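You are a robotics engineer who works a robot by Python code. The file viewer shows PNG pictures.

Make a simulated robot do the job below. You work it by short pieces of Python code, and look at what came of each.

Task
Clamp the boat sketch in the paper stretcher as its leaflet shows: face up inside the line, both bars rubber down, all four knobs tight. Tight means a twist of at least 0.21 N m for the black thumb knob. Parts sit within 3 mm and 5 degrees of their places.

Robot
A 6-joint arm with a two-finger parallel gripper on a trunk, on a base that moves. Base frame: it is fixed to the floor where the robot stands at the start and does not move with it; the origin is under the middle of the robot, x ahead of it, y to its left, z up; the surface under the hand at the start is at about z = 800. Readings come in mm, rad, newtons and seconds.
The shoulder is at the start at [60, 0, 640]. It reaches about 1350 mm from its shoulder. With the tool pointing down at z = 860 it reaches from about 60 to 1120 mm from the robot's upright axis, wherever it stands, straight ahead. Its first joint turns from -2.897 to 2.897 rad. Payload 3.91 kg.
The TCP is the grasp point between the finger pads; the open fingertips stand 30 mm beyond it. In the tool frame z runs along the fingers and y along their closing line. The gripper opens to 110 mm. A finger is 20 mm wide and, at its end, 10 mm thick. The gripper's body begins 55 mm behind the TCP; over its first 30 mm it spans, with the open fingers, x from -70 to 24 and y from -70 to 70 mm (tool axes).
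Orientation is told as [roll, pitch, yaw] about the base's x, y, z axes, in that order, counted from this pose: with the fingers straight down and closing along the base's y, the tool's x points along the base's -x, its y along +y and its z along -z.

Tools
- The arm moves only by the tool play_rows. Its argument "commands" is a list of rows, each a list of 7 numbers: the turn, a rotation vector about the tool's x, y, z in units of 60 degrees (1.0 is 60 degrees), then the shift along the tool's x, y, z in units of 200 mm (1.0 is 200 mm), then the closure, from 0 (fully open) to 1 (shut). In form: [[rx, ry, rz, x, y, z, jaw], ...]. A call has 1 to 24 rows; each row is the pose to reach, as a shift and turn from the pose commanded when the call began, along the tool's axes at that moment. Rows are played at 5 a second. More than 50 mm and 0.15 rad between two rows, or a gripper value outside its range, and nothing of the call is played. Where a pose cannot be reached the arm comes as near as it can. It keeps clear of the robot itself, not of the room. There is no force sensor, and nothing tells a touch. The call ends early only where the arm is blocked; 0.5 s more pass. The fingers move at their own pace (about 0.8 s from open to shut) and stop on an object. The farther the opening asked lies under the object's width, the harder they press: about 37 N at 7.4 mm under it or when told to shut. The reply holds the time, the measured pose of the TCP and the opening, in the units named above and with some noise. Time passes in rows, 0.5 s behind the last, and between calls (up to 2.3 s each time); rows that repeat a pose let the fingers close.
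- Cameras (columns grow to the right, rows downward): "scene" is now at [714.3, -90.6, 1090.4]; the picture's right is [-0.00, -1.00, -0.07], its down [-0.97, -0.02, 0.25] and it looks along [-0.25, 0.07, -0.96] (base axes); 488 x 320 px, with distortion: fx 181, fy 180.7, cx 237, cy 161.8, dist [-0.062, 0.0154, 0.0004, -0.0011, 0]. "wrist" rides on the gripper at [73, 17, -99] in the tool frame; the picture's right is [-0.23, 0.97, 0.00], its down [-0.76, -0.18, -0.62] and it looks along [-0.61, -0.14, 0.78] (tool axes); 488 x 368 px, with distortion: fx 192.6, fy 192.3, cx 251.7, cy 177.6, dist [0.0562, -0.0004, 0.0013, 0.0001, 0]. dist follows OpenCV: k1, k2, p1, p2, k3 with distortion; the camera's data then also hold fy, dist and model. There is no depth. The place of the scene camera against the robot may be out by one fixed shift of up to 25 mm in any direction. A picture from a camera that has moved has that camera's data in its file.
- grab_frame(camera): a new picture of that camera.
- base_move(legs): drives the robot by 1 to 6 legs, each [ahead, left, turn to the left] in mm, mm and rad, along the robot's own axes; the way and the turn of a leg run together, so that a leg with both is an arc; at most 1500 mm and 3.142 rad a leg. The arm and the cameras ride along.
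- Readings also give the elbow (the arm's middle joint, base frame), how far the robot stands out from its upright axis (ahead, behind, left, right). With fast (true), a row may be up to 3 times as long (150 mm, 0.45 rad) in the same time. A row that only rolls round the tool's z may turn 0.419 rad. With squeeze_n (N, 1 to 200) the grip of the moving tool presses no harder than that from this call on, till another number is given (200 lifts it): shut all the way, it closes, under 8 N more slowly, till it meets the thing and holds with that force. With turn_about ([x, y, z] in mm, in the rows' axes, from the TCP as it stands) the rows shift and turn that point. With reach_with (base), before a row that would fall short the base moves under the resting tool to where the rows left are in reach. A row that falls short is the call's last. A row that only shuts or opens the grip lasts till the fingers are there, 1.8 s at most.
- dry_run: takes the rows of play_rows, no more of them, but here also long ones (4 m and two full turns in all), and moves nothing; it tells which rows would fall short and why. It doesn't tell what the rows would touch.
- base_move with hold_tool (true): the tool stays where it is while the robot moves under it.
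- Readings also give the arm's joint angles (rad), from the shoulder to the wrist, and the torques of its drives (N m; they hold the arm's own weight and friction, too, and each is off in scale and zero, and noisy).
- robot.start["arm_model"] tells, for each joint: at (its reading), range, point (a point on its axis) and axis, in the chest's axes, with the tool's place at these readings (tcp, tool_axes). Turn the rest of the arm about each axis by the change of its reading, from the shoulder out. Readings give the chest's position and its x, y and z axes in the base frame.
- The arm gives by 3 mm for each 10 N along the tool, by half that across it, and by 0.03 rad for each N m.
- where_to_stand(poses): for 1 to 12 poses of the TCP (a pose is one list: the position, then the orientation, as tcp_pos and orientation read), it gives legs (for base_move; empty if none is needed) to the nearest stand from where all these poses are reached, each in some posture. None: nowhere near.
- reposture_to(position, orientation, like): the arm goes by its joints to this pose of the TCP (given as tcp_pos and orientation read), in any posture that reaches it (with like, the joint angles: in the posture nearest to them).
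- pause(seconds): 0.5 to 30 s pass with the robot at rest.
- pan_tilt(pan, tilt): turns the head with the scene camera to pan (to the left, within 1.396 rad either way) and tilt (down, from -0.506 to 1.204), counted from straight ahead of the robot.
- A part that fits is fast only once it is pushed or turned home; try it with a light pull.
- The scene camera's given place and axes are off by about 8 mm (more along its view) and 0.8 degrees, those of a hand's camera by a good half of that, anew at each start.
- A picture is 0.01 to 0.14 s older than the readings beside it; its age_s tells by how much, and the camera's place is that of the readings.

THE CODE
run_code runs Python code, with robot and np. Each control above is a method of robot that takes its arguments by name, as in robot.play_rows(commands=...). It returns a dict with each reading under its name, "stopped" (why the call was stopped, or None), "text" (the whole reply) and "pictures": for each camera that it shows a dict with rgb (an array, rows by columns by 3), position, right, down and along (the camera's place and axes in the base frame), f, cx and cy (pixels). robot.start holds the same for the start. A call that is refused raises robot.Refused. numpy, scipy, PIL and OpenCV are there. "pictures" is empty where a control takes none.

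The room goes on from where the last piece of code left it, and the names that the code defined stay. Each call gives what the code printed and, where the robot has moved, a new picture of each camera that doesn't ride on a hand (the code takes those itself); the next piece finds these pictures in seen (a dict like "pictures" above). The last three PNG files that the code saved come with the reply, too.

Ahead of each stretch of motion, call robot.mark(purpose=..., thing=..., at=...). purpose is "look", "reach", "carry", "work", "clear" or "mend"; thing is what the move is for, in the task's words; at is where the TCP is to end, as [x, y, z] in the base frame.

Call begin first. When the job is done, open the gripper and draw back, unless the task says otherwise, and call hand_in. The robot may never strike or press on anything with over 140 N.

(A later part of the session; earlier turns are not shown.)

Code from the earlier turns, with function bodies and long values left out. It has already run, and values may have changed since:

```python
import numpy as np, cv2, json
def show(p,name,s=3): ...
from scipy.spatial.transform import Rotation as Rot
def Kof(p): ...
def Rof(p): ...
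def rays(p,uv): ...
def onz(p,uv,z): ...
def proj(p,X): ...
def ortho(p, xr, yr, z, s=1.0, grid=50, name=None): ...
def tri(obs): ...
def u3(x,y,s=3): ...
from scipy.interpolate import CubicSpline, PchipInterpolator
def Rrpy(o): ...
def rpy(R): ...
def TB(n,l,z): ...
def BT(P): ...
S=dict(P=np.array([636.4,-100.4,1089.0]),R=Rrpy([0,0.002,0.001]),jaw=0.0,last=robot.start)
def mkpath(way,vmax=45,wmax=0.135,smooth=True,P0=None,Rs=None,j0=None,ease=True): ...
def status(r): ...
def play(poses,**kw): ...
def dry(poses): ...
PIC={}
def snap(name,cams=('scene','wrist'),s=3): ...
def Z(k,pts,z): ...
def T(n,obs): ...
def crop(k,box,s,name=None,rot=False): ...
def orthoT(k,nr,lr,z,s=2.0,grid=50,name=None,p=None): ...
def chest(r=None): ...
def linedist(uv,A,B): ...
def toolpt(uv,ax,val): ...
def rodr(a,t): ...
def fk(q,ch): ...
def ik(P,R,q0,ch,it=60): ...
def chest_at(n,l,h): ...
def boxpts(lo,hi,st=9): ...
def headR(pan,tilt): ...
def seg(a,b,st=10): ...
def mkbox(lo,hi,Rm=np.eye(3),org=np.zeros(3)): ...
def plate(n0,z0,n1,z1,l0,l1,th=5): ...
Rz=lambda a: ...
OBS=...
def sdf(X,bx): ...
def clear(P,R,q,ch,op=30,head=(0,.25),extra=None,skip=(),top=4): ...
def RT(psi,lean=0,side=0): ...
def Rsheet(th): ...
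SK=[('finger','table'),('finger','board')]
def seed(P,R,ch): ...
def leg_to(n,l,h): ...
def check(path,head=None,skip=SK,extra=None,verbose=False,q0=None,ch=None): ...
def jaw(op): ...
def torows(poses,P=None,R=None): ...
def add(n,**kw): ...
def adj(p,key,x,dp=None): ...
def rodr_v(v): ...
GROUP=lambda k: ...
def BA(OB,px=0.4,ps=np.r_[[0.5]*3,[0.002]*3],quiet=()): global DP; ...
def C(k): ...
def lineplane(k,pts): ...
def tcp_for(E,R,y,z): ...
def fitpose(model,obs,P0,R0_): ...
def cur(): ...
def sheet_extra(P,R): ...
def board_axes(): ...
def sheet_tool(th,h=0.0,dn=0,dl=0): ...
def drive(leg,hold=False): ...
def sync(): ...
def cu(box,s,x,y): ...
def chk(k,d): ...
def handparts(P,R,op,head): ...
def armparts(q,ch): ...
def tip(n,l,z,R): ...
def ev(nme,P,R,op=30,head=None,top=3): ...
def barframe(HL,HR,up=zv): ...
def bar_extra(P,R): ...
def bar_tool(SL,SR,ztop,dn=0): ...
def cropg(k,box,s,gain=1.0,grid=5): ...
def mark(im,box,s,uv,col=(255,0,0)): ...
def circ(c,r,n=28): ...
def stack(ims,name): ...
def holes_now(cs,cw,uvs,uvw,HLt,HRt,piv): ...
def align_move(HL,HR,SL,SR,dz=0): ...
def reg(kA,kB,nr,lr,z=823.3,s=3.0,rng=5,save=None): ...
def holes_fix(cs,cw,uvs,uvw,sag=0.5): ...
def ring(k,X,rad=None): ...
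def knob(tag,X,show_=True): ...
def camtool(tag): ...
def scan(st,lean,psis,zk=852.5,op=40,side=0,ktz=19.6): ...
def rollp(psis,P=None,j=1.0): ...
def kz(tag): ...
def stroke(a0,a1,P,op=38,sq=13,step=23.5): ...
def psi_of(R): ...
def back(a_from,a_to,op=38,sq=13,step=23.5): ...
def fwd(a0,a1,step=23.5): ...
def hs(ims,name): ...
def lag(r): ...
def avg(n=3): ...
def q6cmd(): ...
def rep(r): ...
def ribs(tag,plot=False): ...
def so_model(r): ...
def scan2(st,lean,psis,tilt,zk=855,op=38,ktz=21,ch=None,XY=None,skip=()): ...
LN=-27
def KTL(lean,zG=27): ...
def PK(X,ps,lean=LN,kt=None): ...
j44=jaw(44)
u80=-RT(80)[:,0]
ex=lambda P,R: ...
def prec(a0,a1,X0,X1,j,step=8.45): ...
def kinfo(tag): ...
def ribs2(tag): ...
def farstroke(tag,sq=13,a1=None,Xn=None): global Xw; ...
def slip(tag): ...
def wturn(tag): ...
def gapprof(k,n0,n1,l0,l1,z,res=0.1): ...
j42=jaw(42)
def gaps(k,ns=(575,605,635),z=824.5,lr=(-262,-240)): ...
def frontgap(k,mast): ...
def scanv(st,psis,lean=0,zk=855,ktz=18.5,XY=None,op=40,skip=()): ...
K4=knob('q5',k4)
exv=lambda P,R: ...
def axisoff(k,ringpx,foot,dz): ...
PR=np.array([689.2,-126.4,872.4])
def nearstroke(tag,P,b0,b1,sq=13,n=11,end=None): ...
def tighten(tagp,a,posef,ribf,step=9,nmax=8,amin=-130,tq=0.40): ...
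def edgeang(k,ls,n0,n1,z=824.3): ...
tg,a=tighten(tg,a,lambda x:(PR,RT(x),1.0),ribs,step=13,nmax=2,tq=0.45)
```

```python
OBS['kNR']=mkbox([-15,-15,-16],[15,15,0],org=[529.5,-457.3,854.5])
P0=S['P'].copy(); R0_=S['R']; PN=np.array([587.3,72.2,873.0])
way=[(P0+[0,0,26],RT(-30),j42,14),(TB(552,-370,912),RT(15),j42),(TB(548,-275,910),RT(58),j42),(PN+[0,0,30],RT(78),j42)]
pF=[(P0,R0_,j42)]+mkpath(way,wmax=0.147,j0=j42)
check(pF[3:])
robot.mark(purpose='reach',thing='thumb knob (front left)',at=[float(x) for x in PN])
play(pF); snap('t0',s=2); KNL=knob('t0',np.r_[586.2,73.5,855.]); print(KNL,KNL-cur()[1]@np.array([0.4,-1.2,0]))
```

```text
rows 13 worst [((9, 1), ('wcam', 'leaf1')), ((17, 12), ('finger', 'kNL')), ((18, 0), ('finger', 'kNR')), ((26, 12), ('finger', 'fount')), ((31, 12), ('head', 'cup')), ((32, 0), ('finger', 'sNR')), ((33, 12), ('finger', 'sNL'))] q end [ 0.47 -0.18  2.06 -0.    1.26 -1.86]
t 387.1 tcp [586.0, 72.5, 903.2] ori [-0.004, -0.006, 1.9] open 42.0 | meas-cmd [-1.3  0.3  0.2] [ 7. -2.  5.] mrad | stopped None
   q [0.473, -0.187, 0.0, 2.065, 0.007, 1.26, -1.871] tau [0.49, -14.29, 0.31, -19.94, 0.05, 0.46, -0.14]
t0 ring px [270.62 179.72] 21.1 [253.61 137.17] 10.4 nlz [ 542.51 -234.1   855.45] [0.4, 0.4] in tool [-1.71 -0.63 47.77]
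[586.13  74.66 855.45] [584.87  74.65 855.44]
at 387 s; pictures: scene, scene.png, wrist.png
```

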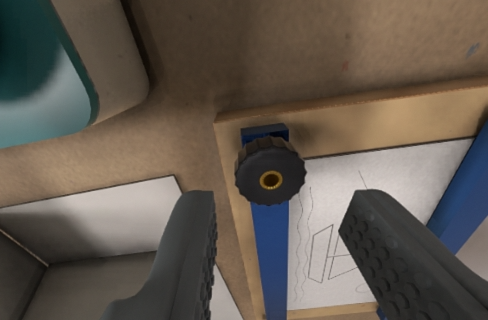

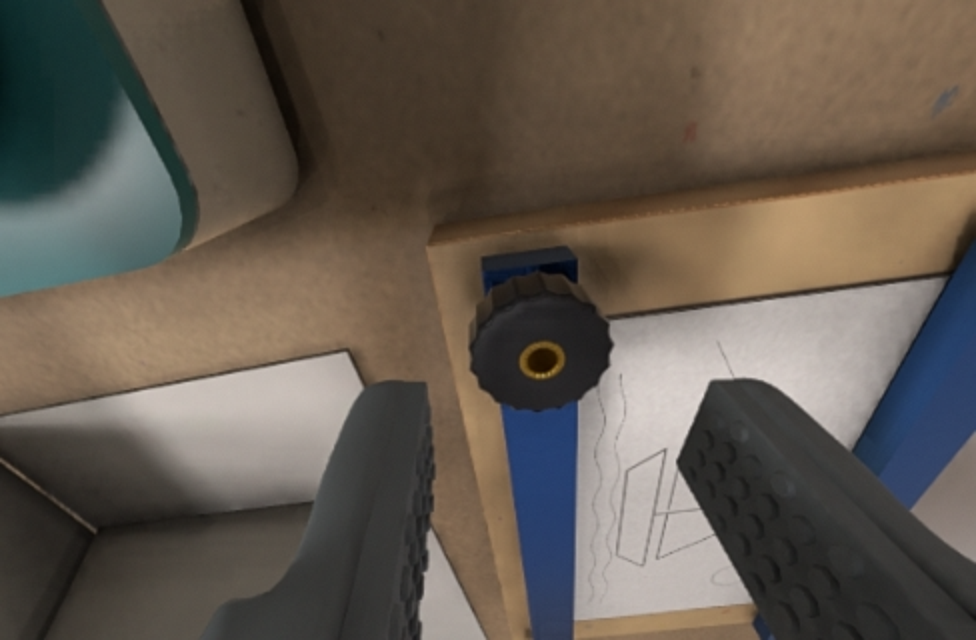

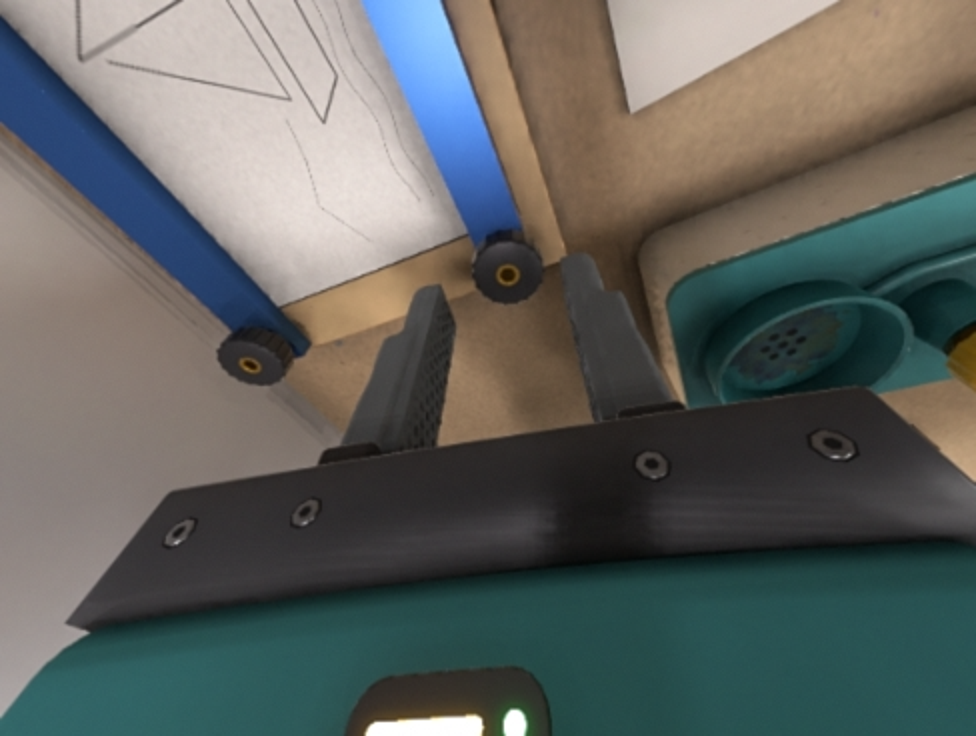

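```python
PN=np.array([586.4,73.3,873.0])
p=mkpath([(PN+[0,0,10],RT(80),j42,14),(PN,RT(80),j42,10)])+[(PN,RT(80),1.0)]
play(p,squeeze_n=18); snap('t1',s=0); prev=ribs('t1'); a=80; cnt=0
robot.mark(purpose='work',thing='thumb knob (front left)',at=[float(x) for x in cur()[0]])
for a1 in (10,-40,-90):
    r=play([(PN,RT(x),1.0) for x in np.linspace(a,a1,4)[1:]]); rep(r); cnt+=1; tg='t1c%d'%cnt; snap(tg,s=0); rb=ribs(tg)
    dw=(rb[1]-prev[1]+10)%20-10; dh=(rb[0]-prev[0]+10)%20-10; print('   ',np.round(rb,1),'world',round(dw,1),'slip',round(dh,1)); prev=rb; a=a1
    if abs(dh)>3.5 or r['joint torques'][-1]>0.12: break
show(PIC[tg+'_w'],'wrist.png',2); show(PIC[tg+'_s'],'scene.png',2)
```

```text
t 389.0 tcp [585.5, 75.2, 873.8] ori [0.0, -0.005, 1.933] open 28.2 | meas-cmd [-0.9  1.9  0.8] [5. 2. 3.] mrad | stopped None
   q [0.469, -0.175, 0.0, 2.11, 0.007, 1.204, -1.901] tau [0.66, -15.98, -0.1, -17.93, 0.47, 0.73, -0.09]
t 390.2 tcp [585.6, 75.3, 873.6] ori [0.002, 0.001, 0.708] open 28.1 | meas-cmd [-0.8  2.   0.6] [ 1.  2. -1.] mrad | stopped None
   q [0.468, -0.175, 0.0, 2.11, 0.002, 1.204, -0.67] tau [1.31, -15.03, 0.52, -19.57, 0.63, 0.15, -0.08]
   psi 10 tau6 0.02 lag 0.6 dq6 1.2 open 28.1
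    [12.3 19.7  1.3] world 8.1 slip -1.5
t 391.4 tcp [585.7, 75.2, 873.5] ori [0.001, 0.004, -0.168] open 28.1 | meas-cmd [-0.7  1.9  0.5] [ 2.  4. -4.] mrad | stopped None
   q [0.468, -0.173, 0.0, 2.108, 0.003, 1.206, 0.202] tau [0.42, -15.28, 0.08, -18.9, 0.09, 0.15, -0.1]
   psi -40 tau6 0.00 lag 3.9 dq6 0.5 open 28.1
    [11.   8.6  1.5] world 8.8 slip -1.2
t 392.4 tcp [585.6, 75.1, 873.4] ori [0.004, 0.002, -1.038] open 28.1 | meas-cmd [-0.8  1.8  0.4] [ 4. -2. -1.] mrad | stopped None
   q [0.468, -0.175, 0.0, 2.11, 0.005, 1.203, 1.07] tau [-0.74, -14.84, 0.19, -19.26, 0.36, -0.07, -0.11]
   psi -90 tau6 -0.01 lag 1.3 dq6 -4.6 open 28.1
    [11.4 19.2  1.5] world -9.3 slip 0.3
at 392 s; pictures: scene, wrist.png, scene.png
```

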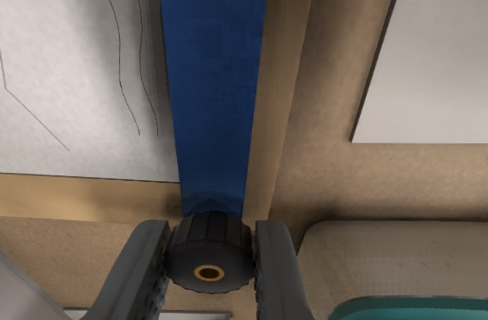

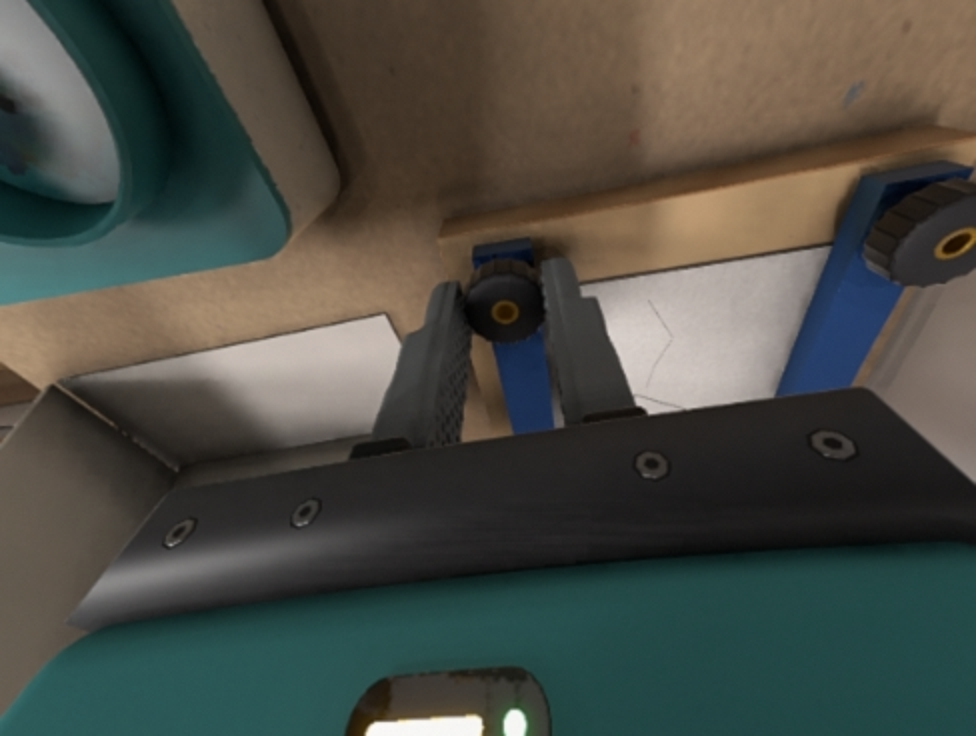

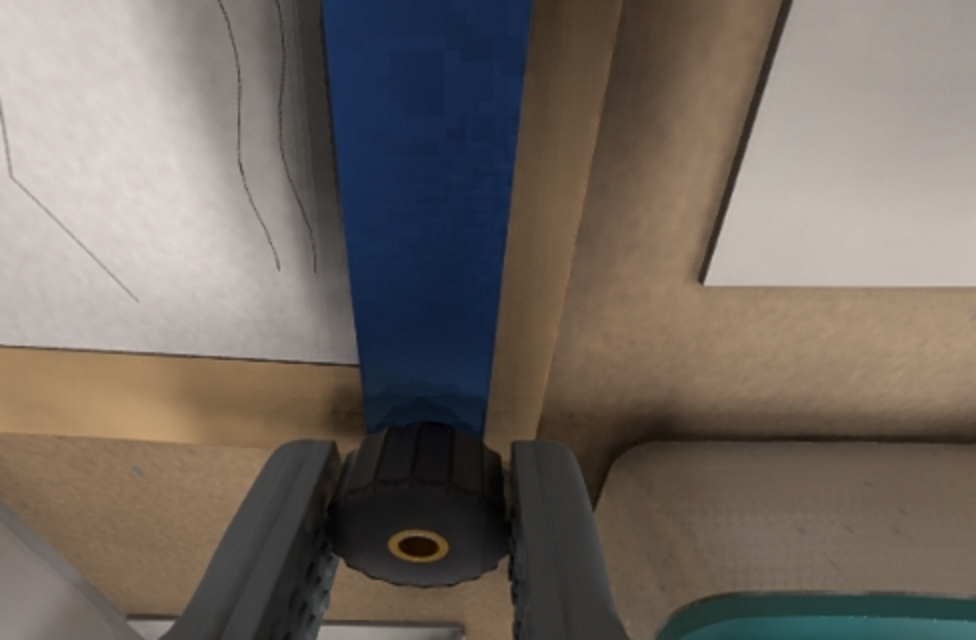

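```python
def part(a,a1,tg,P,prev):
    n=int(np.ceil(abs(a1-a)/23)); r=play([(P,RT(x),1.0) for x in np.linspace(a,a1,n+1)[1:]]); rep(r); snap(tg,s=0); rb=ribs(tg)
    dw=(rb[1]-prev[1]+10)%20-10; dh=(rb[0]-prev[0]+10)%20-10; print('   ',np.round(rb,1),'world',round(dw,1),'slip',round(dh,1))
    return rb,(abs(dh)>3.5 or r['joint torques'][-1]>0.12)
prev,stop=part(-90,-156,'t1c4',PN,prev); tg='t1c4'; a=-156
play(back(-156,80,op=38),squeeze_n=18); snap('t2',s=0); prev=ribs('t2'); a=80; tg='t2'
if not stop:
    for i,a1 in enumerate((30,-20,-70)):
        tg='t2c%d'%i; prev,stop=part(a,a1,tg,PN,prev); a=a1
        if stop: break
print(a,stop); show(PIC[tg+'_w'],'wrist.png',2)
```

```text
t 393.6 tcp [585.6, 74.2, 873.4] ori [0.002, 0.002, -2.185] open 28.1 | meas-cmd [-0.8  0.9  0.4] [ 0. -3.  4.] mrad | stopped None
   q [0.466, -0.176, 0.0, 2.112, 0.002, 1.199, 2.222] tau [1.05, -15.72, 0.22, -18.0, 0.35, 0.23, 0.06]
   psi -156 tau6 0.16 lag -3.6 dq6 -4.3 open 28.1
    [11.4 13.4  1.7] world -5.8 slip 0.1
t 397.3 tcp [584.3, 73.8, 872.7] ori [-0.001, -0.003, 1.93] open 28.7 | meas-cmd [-2.1  0.5 -0.3] [ 3.  0. -0.] mrad | stopped None
   q [0.468, -0.175, 0.0, 2.108, 0.002, 1.206, -1.895] tau [-0.08, -15.68, -0.3, -18.34, 0.37, 0.56, -0.06]
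t 398.6 tcp [584.2, 73.8, 872.6] ori [0.002, -0.001, 1.06] open 28.7 | meas-cmd [-2.2  0.5 -0.4] [2. 1. 2.] mrad | stopped None
   q [0.466, -0.175, 0.0, 2.11, 0.002, 1.204, -1.023] tau [0.27, -14.58, 0.52, -19.29, 0.47, 0.33, 0.06]
   psi 30 tau6 0.16 lag -2.3 dq6 -2.8 open 28.7
    [17.1  5.   1.3] world 9.4 slip -0.8
t 399.8 tcp [584.4, 73.9, 872.6] ori [0.002, -0.006, 0.187] open 28.3 | meas-cmd [-2.   0.6 -0.4] [ 3. -6.  2.] mrad | stopped None
   q [0.469, -0.176, 0.0, 2.11, 0.005, 1.201, -0.154] tau [2.46, -15.33, 0.05, -18.07, -0.15, 0.54, -0.01]
   psi -20 tau6 0.09 lag -2.0 dq6 -5.8 open 28.3
    [16.5 14.5  1.3] world 9.5 slip -0.6
t 401.0 tcp [584.3, 73.8, 872.5] ori [0.004, 0.003, -0.676] open 27.9 | meas-cmd [-2.1  0.5 -0.5] [ 5. -0. 12.] mrad | stopped None
   q [0.468, -0.175, 0.0, 2.11, 0.005, 1.204, 0.71] tau [-0.53, -14.75, -0.04, -19.78, 0.43, 0.3, 0.12]
   psi -70 tau6 0.22 lag -11.7 dq6 -15.5 open 27.9
    [18.4  6.9  1.6] world -7.6 slip 1.9
-70 False
at 401 s; pictures: scene, wrist.png
```

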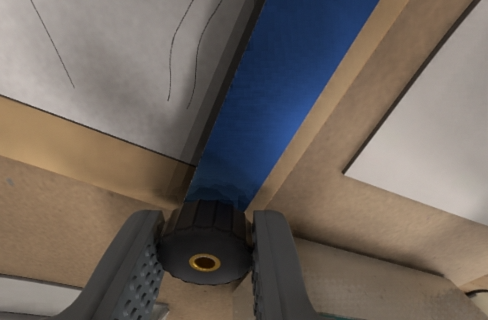

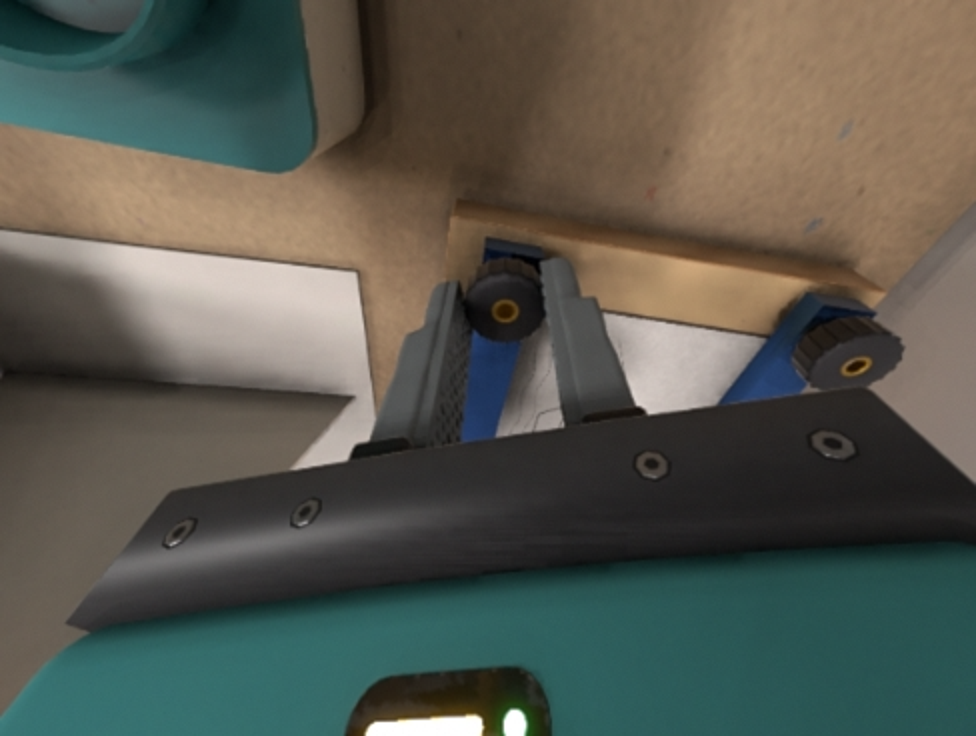

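```python
tg,a=tighten(tg,a,lambda x:(PN,RT(x),1.0),ribs,step=13,nmax=5,amin=-157,tq=0.45)
show(PIC[tg+'_w'],'wrist.png',2); show(PIC[tg+'_s'],'scene.png',2)
```

```text
t 402.1 tcp [584.3, 73.9, 872.5] ori [0.004, 0.002, -0.902] open 27.7 | meas-cmd [-2.1  0.6 -0.5] [ 4. -2. 13.] mrad | stopped None
   q [0.468, -0.176, 0.0, 2.11, 0.003, 1.203, 0.937] tau [1.4, -15.56, 0.4, -17.31, 0.39, 0.51, 0.28]
   >> psi -83 tau6 0.37 lag -12.5 dq6 -14.9 knob turned 12.4 open 27.7
t 403.2 tcp [584.4, 74.0, 872.4] ori [0.002, 0.002, -1.129] open 27.7 | meas-cmd [-2.   0.7 -0.6] [ 3. -1. 12.] mrad | stopped None
   q [0.468, -0.175, 0.0, 2.108, 0.002, 1.204, 1.166] tau [1.83, -14.04, 0.3, -19.59, 0.31, -0.54, 0.23]
   >> psi -96 tau6 0.32 lag -12.4 dq6 -12.9 knob turned 12.4 open 27.7
t 405.0 tcp [584.3, 74.0, 872.4] ori [0.004, 0.002, -1.362] open 27.7 | meas-cmd [-2.1  0.7 -0.6] [ 3. -4.  6.] mrad | stopped None
   q [0.468, -0.176, 0.0, 2.11, 0.002, 1.203, 1.396] tau [2.82, -14.65, 0.32, -15.35, -0.18, 1.51, 0.08]
   >> psi -109 tau6 0.17 lag -6.3 dq6 -9.5 knob turned 13.1 open 27.7
t 406.0 tcp [584.3, 73.9, 872.4] ori [0.004, 0.002, -1.576] open 27.7 | meas-cmd [-2.1  0.6 -0.6] [ 2. -4. 19.] mrad | stopped None
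   q [0.469, -0.175, 0.0, 2.11, 0.003, 1.203, 1.611] tau [3.87, -13.72, 0.17, -17.35, -0.73, 0.59, 0.39]
   >> psi -122 tau6 0.48 lag -19.2 dq6 -20.7 knob turned 12.1 open 27.7
at 406 s; pictures: scene, wrist.png, scene.png
```

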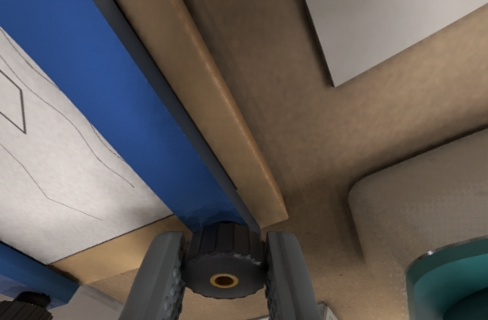

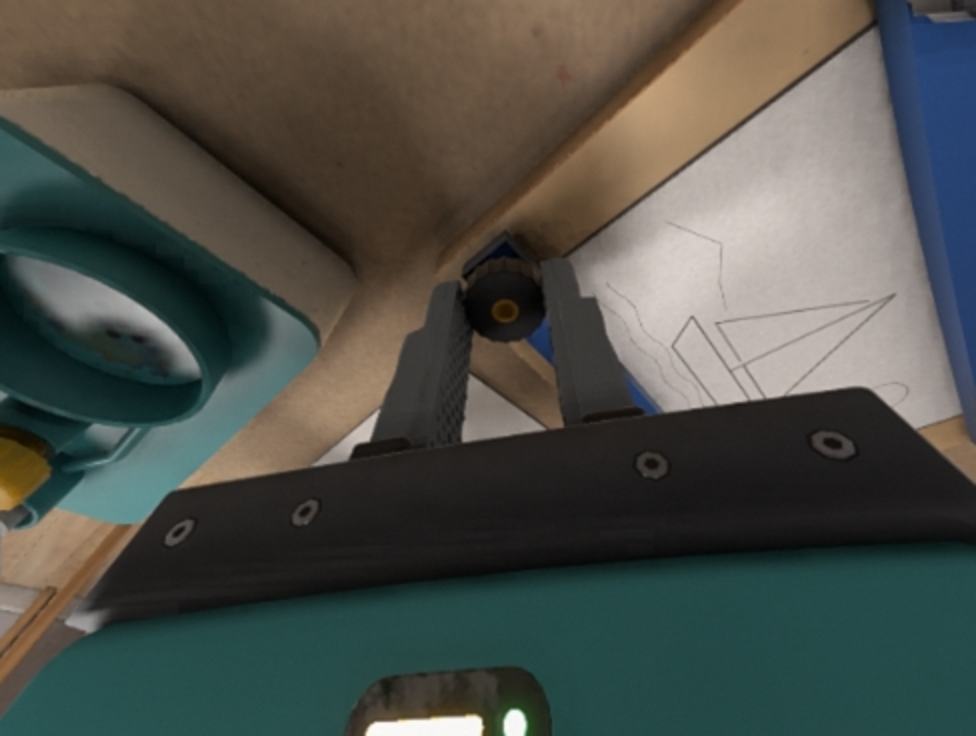

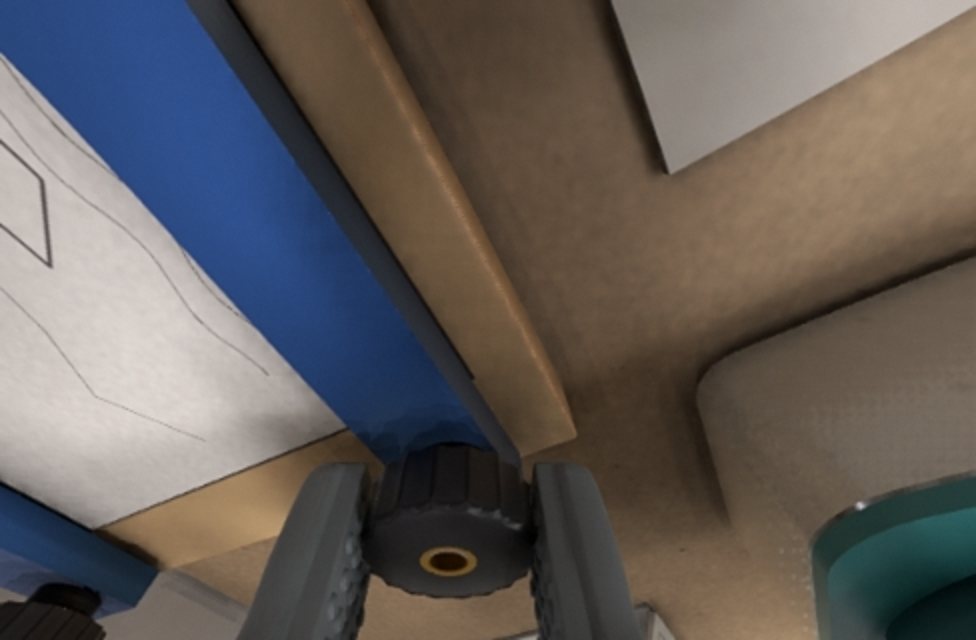

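```python
for x in (-150,-160,-168): print(x,clear(PN,RT(x),np.array(S['last']['joint angles']),chest(),op=29,head=(0,.515),skip=[('finger',o) for o in ('bar1','board','table','sNL','kNL')],top=2))
prev=ribs(tg)
for i,step in enumerate((15,13,8,8)):
    r=play([(PN,RT(a-step*s),1.0) for s in (0.38,0.72,0.93,1.0)]); a-=step; tg='t3c%d'%i; snap(tg,s=0); rb=ribs(tg)
    dw=(rb[1]-prev[1]+17.5)%20-17.5; prev=rb; tau=r['joint torques'][-1]+0.09; dq=(r['joint angles'][-1]-q6cmd())*1000
    print('   >> psi %.0f tau6 %.2f lag %.1f dq6 %.1f knob turned %.1f phase %.1f open %.1f'%(a,tau,lag(r),dq,-dw,rb[1],r['opening']))
    if r['stopped'] or -dw<step-4 or tau>0.62: break
show(PIC[tg+'_w'],'wrist.png',2)
```

```text
-150 [(20, 'head', 'leaf1'), (24, 'finger', 'fount')]
-160 [(15, 'head', 'leaf1'), (20, 'head', 'cup')]
-168 [(14, 'head', 'cup'), (17, 'head', 'leaf1')]
t 407.3 tcp [584.1, 73.4, 872.4] ori [0.003, 0.003, -1.84] open 28.2 | meas-cmd [-2.3  0.1 -0.6] [ 2. -4. 17.] mrad | stopped None
   q [0.469, -0.176, 0.0, 2.11, 0.003, 1.203, 1.874] tau [3.1, -14.8, 0.12, -18.31, -0.18, 0.83, 0.28]
   >> psi -137 tau6 0.37 lag -17.0 dq6 -20.3 knob turned 8.2 phase 8.8 open 28.2
at 407 s; pictures: scene, wrist.png
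```

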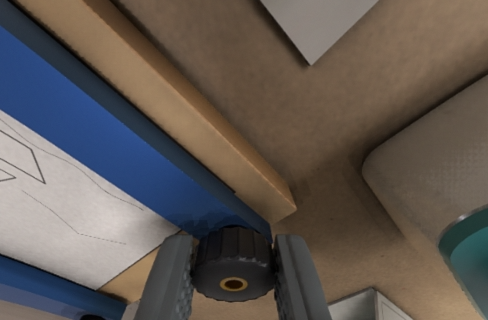

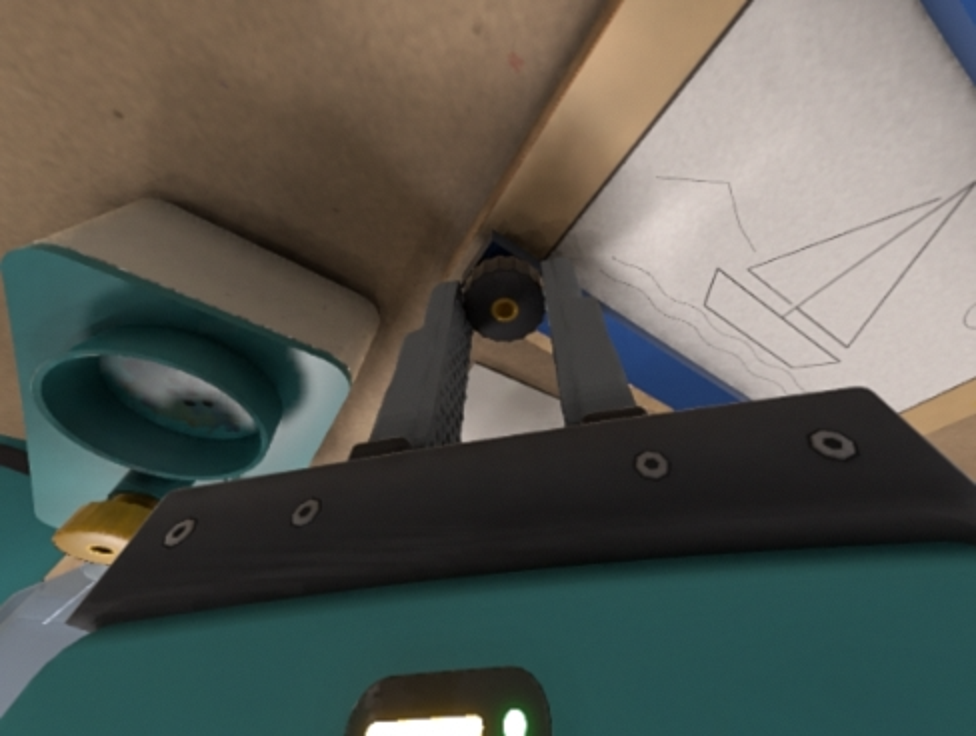

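```python
def lineang(k,ns=(565,585,605,625,645)):
    c=C(k); g=PIC[k]['rgb'].astype(np.float32).mean(2); out=[]
    for n in ns:
        l0=-248.6-(n-600)*0.05; ls=np.arange(l0-5,l0+5,0.05); acc=0
        for dn in (-2,-1,0,1,2):
            u=proj(c,np.array([TB(n+dn,l-dn*0.05,824.3) for l in ls])).astype(np.float32); acc=acc+cv2.remap(g,u[None,:,0],u[None,:,1],cv2.INTER_CUBIC)[0]
        out.append(ls[np.argmin(acc)])
    return np.round(out,1), round(float(np.degrees(np.polyfit(ns,out,1)[0])),2)
print(lineang('t2c2_w',(585,600,615,630)),lineang(tg+'_w'))
for i,step in enumerate((14,14)):
    r=play([(PN,RT(a-step*s),1.0) for s in (0.38,0.72,0.93,1.0)]); a-=step; tg='t4c%d'%i; snap(tg,s=0); rb=ribs(tg)
    dw=(rb[1]-prev[1]+17.5)%20-17.5; prev=rb; tau=r['joint torques'][-1]+0.09; dq=(r['joint angles'][-1]-q6cmd())*1000; la=lineang(tg+'_w')
    print('   >> psi %.0f tau6 %.2f lag %.1f dq6 %.1f knob turned %.1f phase %.1f open %.1f'%(a,tau,lag(r),dq,-dw,rb[1],r['opening']),la)
    if r['stopped'] or la[1]<-5: break
show(PIC[tg+'_w'],'wrist.png',2)
```

```text
(array([-247.2, -248.1, -249. , -250. ]), -3.5) (array([-245.2, -246.5, -247.8, -249.1, -252.6]), -4.98)
t 408.4 tcp [584.1, 73.6, 872.3] ori [0.0, 0.0, -2.095] open 28.0 | meas-cmd [-2.3  0.3 -0.7] [0. 0. 6.] mrad | stopped None
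   q [0.468, -0.176, 0.0, 2.11, 0.002, 1.203, 2.129] tau [2.09, -15.6, 0.25, -16.93, -0.25, 0.7, 0.05]
   >> psi -151 tau6 0.14 lag -6.4 dq6 -9.6 knob turned -0.1 phase 8.9 open 28.0 (array([-245.1, -246.5, -247.8, -249.1, -255.8]), -6.88)
at 408 s; pictures: scene, wrist.png
```

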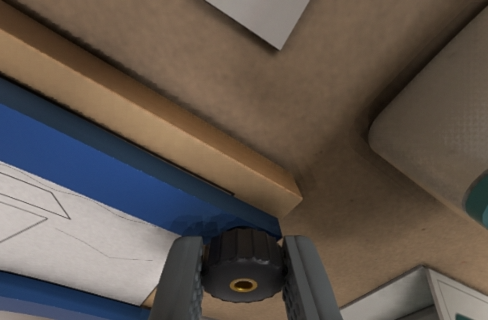

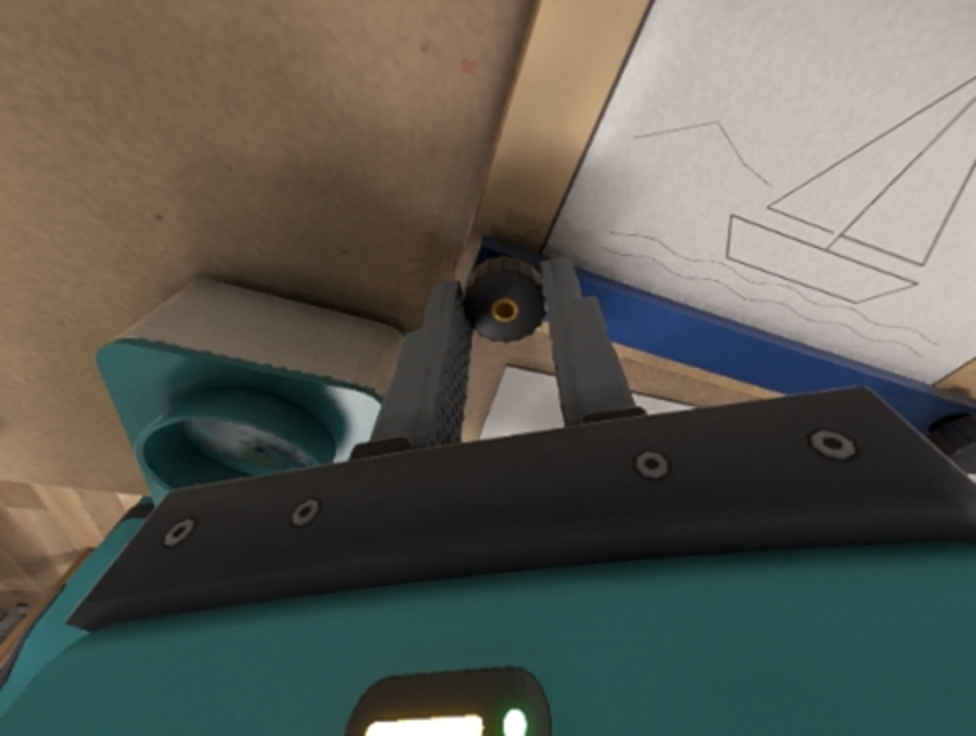

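```python
for i,step in enumerate((8,7)):
    r=play([(PN,RT(a-step*s),1.0) for s in (0.38,0.72,0.93,1.0)]); a-=step; tg='t5c%d'%i; snap(tg,s=0); rb=ribs(tg)
    dw=(rb[1]-prev[1]+17.5)%20-17.5; prev=rb; tau=r['joint torques'][-1]+0.09; dq=(r['joint angles'][-1]-q6cmd())*1000; la=lineang(tg+'_w',(565,580,595,610))
    print('   >> psi %.0f tau6 %.2f lag %.1f dq6 %.1f knob turned %.1f phase %.1f open %.1f'%(a,tau,lag(r),dq,-dw,rb[1],r['opening']),la)
    if r['stopped'] or la[1]<-5 or tau>0.4: break
show(PIC[tg+'_s'],'scene.png',2)
```

```text
t 409.5 tcp [584.0, 73.5, 872.3] ori [0.0, 0.001, -2.219] open 27.3 | meas-cmd [-2.4  0.2 -0.7] [ 1. -1. 22.] mrad | stopped None
   q [0.468, -0.175, 0.0, 2.11, 0.002, 1.206, 2.253] tau [2.81, -14.06, 0.54, -17.42, -0.46, -0.01, 0.37]
   >> psi -159 tau6 0.46 lag -22.0 dq6 -25.1 knob turned -0.3 phase 9.2 open 27.3 (array([-243.7, -244.7, -245.6, -246.5]), -3.57)
at 409 s; pictures: scene, scene.png
```

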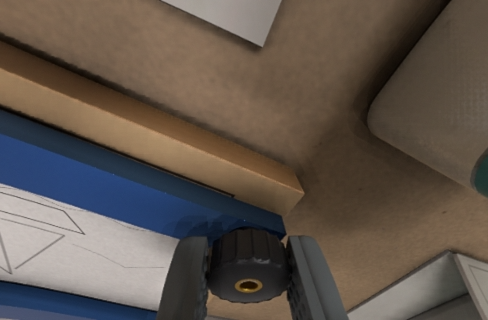

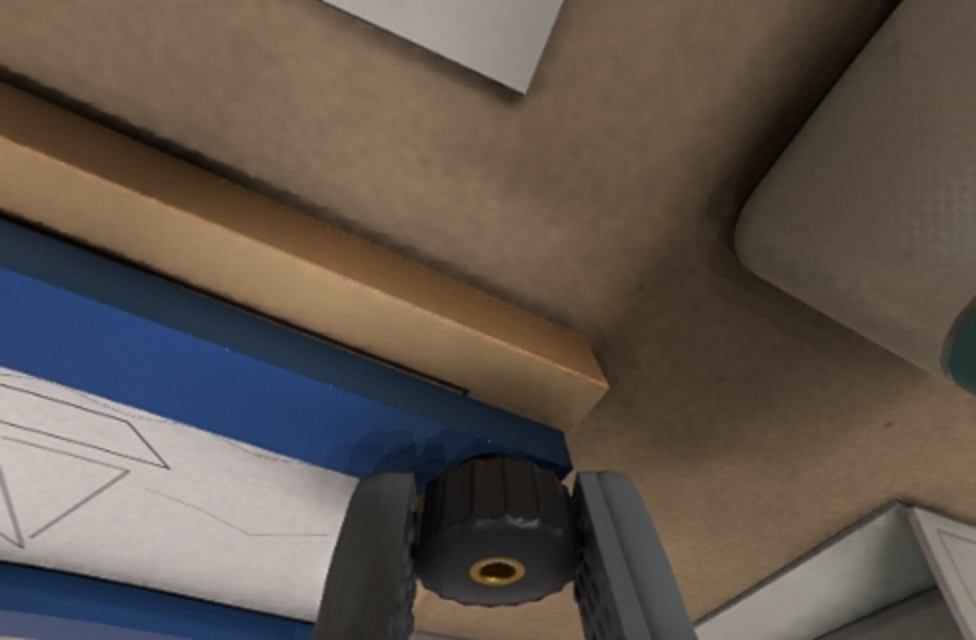

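```python
def path2(keys,v=46,wroll=23.0,wlean=8.3):
    """keys: (P,psi,lean,jaw[,v]); fast roll only while upright"""
    Ps=np.array([S['P']]+[k[0] for k in keys]); A=[keys[0][4]]+[k[1] for k in keys] if False else None
def path3(start,keys,v=46):
    K_=[start]+keys; c=[0]
    for k0,k1 in zip(K_[:-1],K_[1:]):
        vv=k1[4] if len(k1)>4 else v; up=(k0[2]==0 and k1[2]==0)
        ang=abs(k1[1]-k0[1])/23.0 if up else Rot.from_matrix(RT(k0[1],k0[2]).T@RT(k1[1],k1[2])).magnitude()/0.143
        c.append(c[-1]+max(1,int(np.ceil(max(np.linalg.norm(k1[0]-k0[0])/vv,ang)-0.05))))
    f=PchipInterpolator(c,np.array([k[0] for k in K_])); s=np.arange(1,c[-1]+1)
    g=lambda i:np.interp(s,c,[k[i] for k in K_])
    out=[(f(x),RT(ps,ln),float(j)) for x,ps,ln,j in zip(s,g(1),g(2),g(3))]
    d=np.linalg.norm(np.diff(np.array([start[0]]+[o[0] for o in out]),axis=0),axis=1); print('max step',d.max().round(1))
    return out
P0=S['P'].copy(); R0_=S['R']; k4=K4.copy(); k4[2]=817.3
keys=[(P0+[0,0,28],-150,0,j44,14),(TB(556,-205,950),-75,0,j44,24),(TB(525,-120,1005),5,0,j44,36),(TB(455,-5,1010),80,0,j44,40),(TB(385,130,950),80,-14,j44,42),(PK(k4+[0,0,48],80),80,LN,j44,30)]
pG=[(P0,R0_,j44)]+path3((P0,-159,0,j44),keys); check(pG[3:]); print(len(pG),dry(pG[3:27])['text'])
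```

```text
max step 44.0
rows 20 worst [((17, 0), ('head', 'leaf1')), ((27, 0), ('finger', 'kNL')), ((31, 0), ('finger', 'fount')), ((36, 19), ('finger', 'k4')), ((38, 0), ('finger', 'cup')), ((43, 0), ('finger', 'sNL')), ((46, 0), ('finger', 'bar1'))] q end [-0.6  -0.58  2.41  0.4   1.02 -0.99]
every row is in reach
23 every row is in reach
at 409 s; pictures: scene
```

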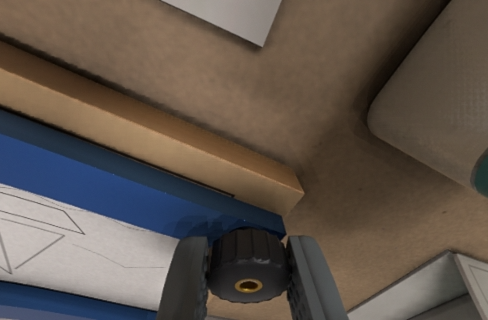

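```python
keys=[(P0+[0,0,6],-137,0,j44,14),(P0+[0,0,30],-95,0,j44,14),(TB(556,-205,950),-28,0,j44,24),(TB(525,-120,1000),40,0,j44,36),(TB(455,-5,1005),80,0,j44,40),(TB(385,130,950),80,-14,j44,42),(PK(k4+[0,0,48],80),80,LN,j44,30)]
pG=[(P0,R0_,j44)]+path3((P0,-159,0,j44),keys); check(pG[1:],skip=SK+[('finger','kNL'),('finger','sNL'),('finger','bar1')]); print(len(pG))
robot.mark(purpose='clear',thing='thumb knob (front left)',at=[float(x) for x in pG[3][0]])
play(pG[:4])
robot.mark(purpose='reach',thing='last thumb knob',at=[float(x) for x in PK(k4,80)])
play(pG[4:]); snap('u1',s=2); K4=knob('u1',k4)
```

```text
max step 43.5
rows 21 worst [((21, 0), ('finger', 'fount')), ((27, 0), ('head', 'leaf1')), ((36, 1), ('finger', 'cup')), ((36, 20), ('finger', 'k4')), ((42, 0), ('fore', 'leaf1')), ((42, 0), ('rail', 'cup')), ((42, 0), ('wrist', 'leaf1'))] q end [-0.6  -0.58  2.41  0.4   1.02 -0.99]
22
Traceback (most recent call last):
  File "code160", line 4, in <module>
    play(pG[:4])
    ~~~~^^^^^^^^
  File "code7", line 43, in play
    r=robot.play_rows(commands=torows(ch),**kw); LOG.append(r)
Refused: row 2 steps farther than a row can; nothing moved
at 409 s; pictures: scene
```

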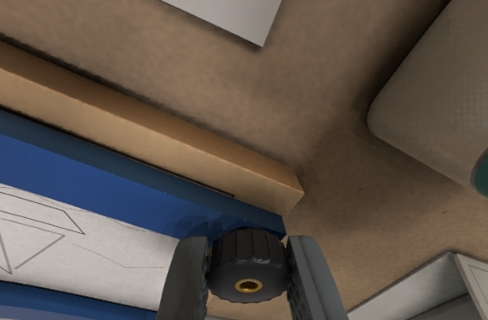

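```python
pre=[(P0,R0_,j44),(P0,RT(-136),j44),(P0,RT(-113),j44),(P0+[0,0,14],RT(-105),j44),(P0+[0,0,32],RT(-97),j44)]
way=[(TB(556,-200,955),RT(-58),j44),(TB(525,-115,1000),RT(-18),j44),(TB(462,-5,1000),RT(22,-5),j44),(TB(390,130,945),RT(58,-17),j44),(PK(k4+[0,0,48],80),RT(80,LN),j44)]
pG=mkpath(way,wmax=0.147,P0=pre[-1][0],Rs=pre[-1][1],j0=j44); check(pre[1:]+pG,skip=SK+[('finger','kNL'),('finger','sNL'),('finger','bar1')]); print(len(pG))
if len(pG)<=24:
    robot.mark(purpose='clear',thing='thumb knob (front left)',at=[float(x) for x in pre[-1][0]])
    play(pre)
    robot.mark(purpose='reach',thing='last thumb knob',at=[float(x) for x in PK(k4,80)])
    print(dry(pG)['text'])
```

```text
rows 26 worst [((17, 1), ('finger', 'fount')), ((31, 0), ('head', 'leaf1')), ((35, 1), ('rail', 'cup')), ((36, 1), ('finger', 'cup')), ((36, 25), ('finger', 'k4')), ((39, 0), ('fore', 'leaf1')), ((41, 0), ('wrist', 'leaf1'))] q end [-0.6  -0.58  2.41  0.4   1.02 -0.99]
22
t 411.2 tcp [585.5, 73.8, 904.0] ori [-0.001, 0.002, -1.157] open 43.7 | meas-cmd [-0.9  0.5 -1. ] [1. 2. 2.] mrad | stopped None
   q [0.469, -0.187, 0.0, 2.061, 0.003, 1.267, 1.19] tau [0.44, -14.88, 0.08, -19.38, -0.12, 0.29, -0.01]
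every row is in reach
every row is in reach
at 411 s; pictures: scene
```

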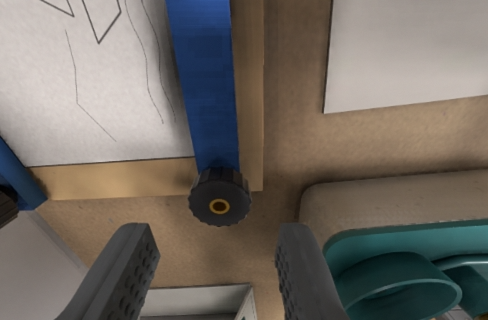

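```python
play(pG); snap('u1',s=2); K4=knob('u1',k4)
```

```text
t 416.2 tcp [193.4, 370.7, 886.2] ori [-0.01, -0.475, 1.936] open 43.7 | meas-cmd [-2.2 -0.5  1.8] [ 7. -7.  1.] mrad | stopped None
   q [-0.607, -0.586, 0.0, 2.405, 0.396, 1.018, -0.981] tau [0.98, 7.31, 0.53, -19.84, 0.29, -0.13, 0.04]
u1 ring px [262.75 181.89] 16.3 [246.36 102.58] 8.9 nlz [358.77 231.85 818.41] [0.3, 0.3] in tool [20.63 -1.01 65.63]
at 416 s; pictures: scene, scene.png, wrist.png
```

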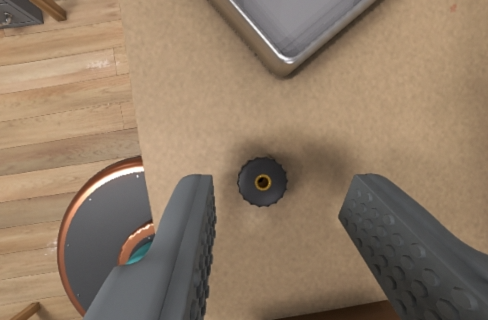

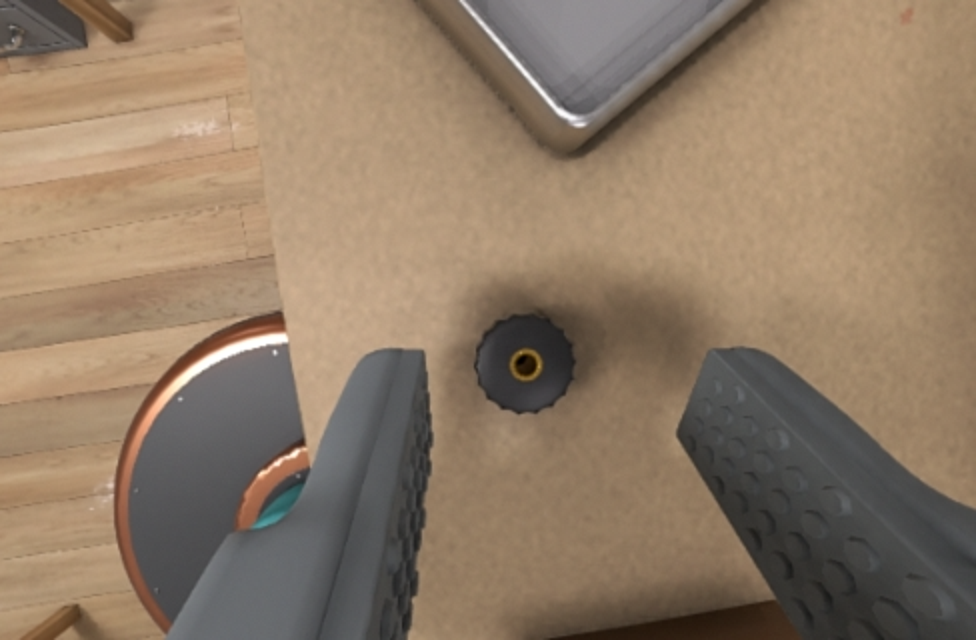

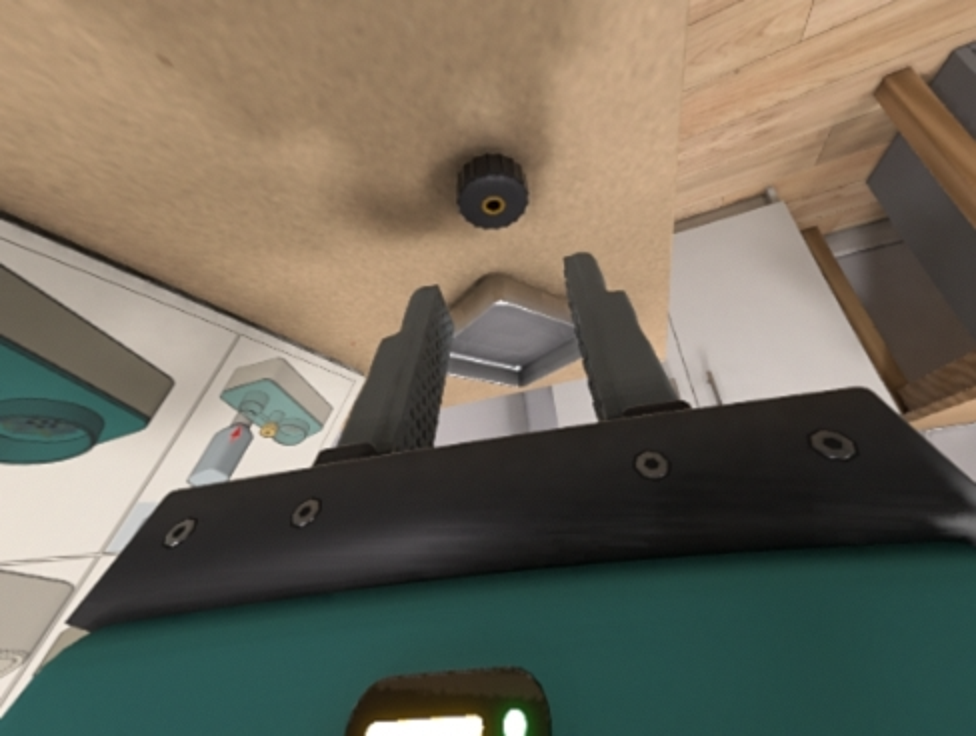

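```python
X=K4.copy(); X[2]=817.5; kt0=KTL(LN)+[0,-1.2,0]
Pg=PK(X,80,kt=kt0)-np.array([-1.8,0.3,1.5]); Rg=RT(80,LN); OBS.pop('k4',None)
p=mkpath([(Pg+[0,0,14],Rg,j44,20),(Pg,Rg,j44,8)])+[(Pg,Rg,1.0)]
play(p,squeeze_n=22); snap('u2',s=2); K=knob('u2',cur()[0]+cur()[1]@kt0)
FRg=T('FR',dict(r1_s=(1299,709),r1_w=(261,290)))
kt=cur()[1].T@(K-cur()[0]); kt=0.5*(kt+kt0); print(kt)
H=np.r_[(TB(661.5,-465.8,0)-19*u80)[:2],892.]; PH=PK(H,80,kt=kt)-np.array([-0.8,1.0,1.3]); P0=S['P'].copy()
way=[(P0+[0,0,42],Rg,1.0,22),(TB(400,150,935),Rg,1.0),(TB(490,20,1000),Rg,1.0),(TB(575,-130,1000),Rg,1.0),(TB(625,-300,955),Rg,1.0),(TB(645,-430,922),Rg,1.0),(PH,Rg,1.0,28)]
pH=mkpath(way,vmax=47); ex=lambda P,R:{'knob':(P+R@kt+boxpts([-11,-11,-18],[11,11,0]),0)}
check(pH[1:],extra=ex); print(len(pH),dry(pH[:24])['text'])
```

```text
t 418.3 tcp [195.1, 369.9, 836.3] ori [-0.006, -0.478, 1.931] open 28.2 | meas-cmd [-0.7 -0.1  1.2] [ 8. -3. -2.] mrad | stopped None
   q [-0.599, -0.562, 0.0, 2.489, 0.435, 0.922, -1.042] tau [0.93, 6.91, 0.06, -18.26, 0.22, 0.09, 0.01]
u2 ring px [287.29 206.77] 30.9 [252.88 156.12] 7.4 nlz [360.24 231.69 818.25] [1.2, 1.2] in tool [-3.34 -1.64 22.07]
FR nlz [ 661.39 -464.38  844.16] [0.5, 0.5]
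[-2.81 -1.42 22.31]
rows 23 worst [((24, 22), ('upper2', 'bottle')), ((28, 22), ('head', 'wall')), ((29, 22), ('rail', 'wall')), ((29, 22), ('wrist', 'wall')), ((30, 22), ('knob', 'sFR')), ((34, 22), ('body', 'wall')), ((36, 0), ('knob', 'table'))] q end [ 0.82  0.33  1.5   0.36  1.62 -2.28]
every row is in reach
24 every row is in reach
at 418 s; pictures: scene, scene.png, wrist.png
```

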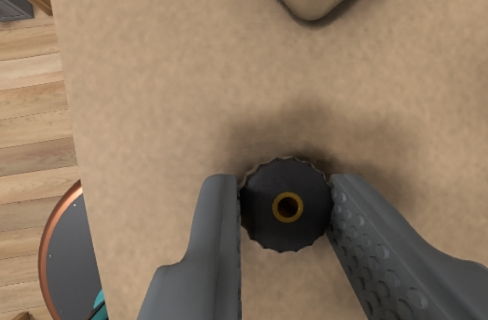

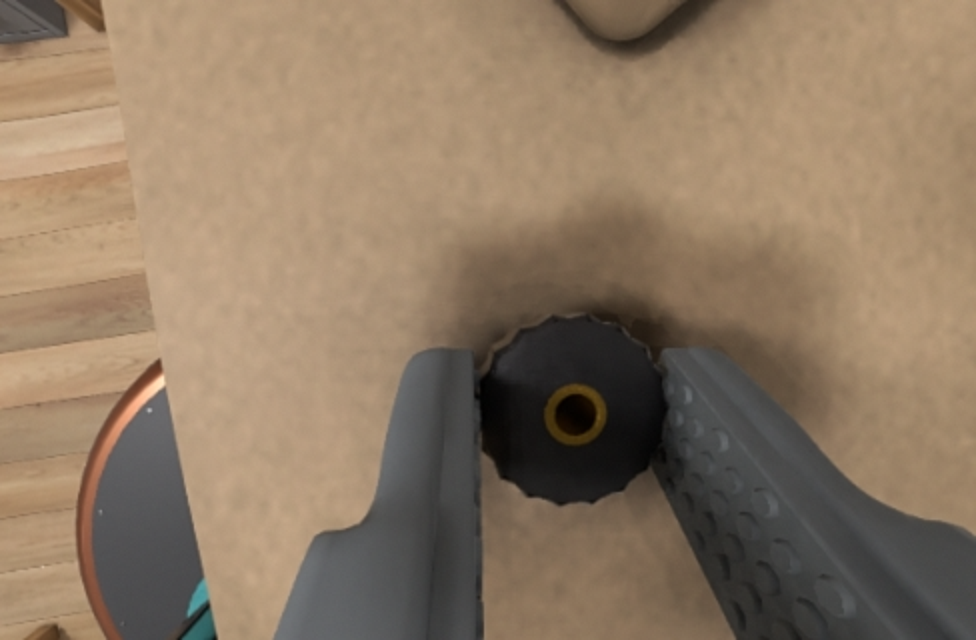

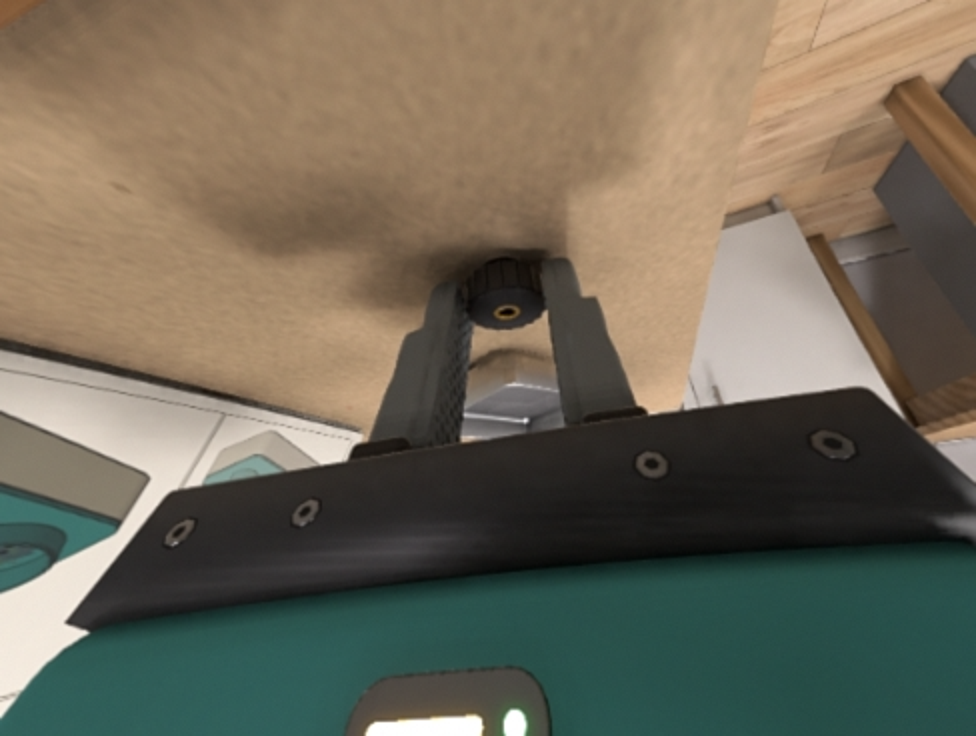

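```python
robot.mark(purpose='carry',thing='thumb knob (rear right)',at=[float(x) for x in PK(TB(661.4,-465,859),80,kt=kt)])
play(pH); snap('u3',s=3); K=knob('u3',cur()[0]+cur()[1]@kt)
us,uw=proj(C('u3_s'),FRg)[0],proj(C('u3_w'),FRg)[0]; print(us,uw)
bx=lambda u:(int(u[0])-20,int(u[1])-20,int(u[0])+20,int(u[1])+20)
hs([cropg('u3_s',bx(us),18,1.6),cropg('u3_w',bx(uw),18,1.6)],'c.png')
```

```text
t 424.3 tcp [816.5, -93.3, 907.3] ori [-0.002, -0.471, 1.932] open 28.1 | meas-cmd [-0.6  2.  -2. ] [ 0. -2.  1.] mrad | stopped None
   q [0.817, 0.314, 0.0, 1.515, 0.367, 1.613, -2.286] tau [1.16, -44.25, -0.13, -18.62, 0.61, 0.84, -0.01]
u3 ring px [287.25 206.89] 30.8 [253.02 156.03] 7.9 nlz [ 657.95 -483.59  889.44] [0.9, 0.9] in tool [-3.14 -0.44 21.65]
[265.35 145.32] [252.8  122.81]
at 424 s; pictures: scene, scene.png, wrist.png, c.png
```

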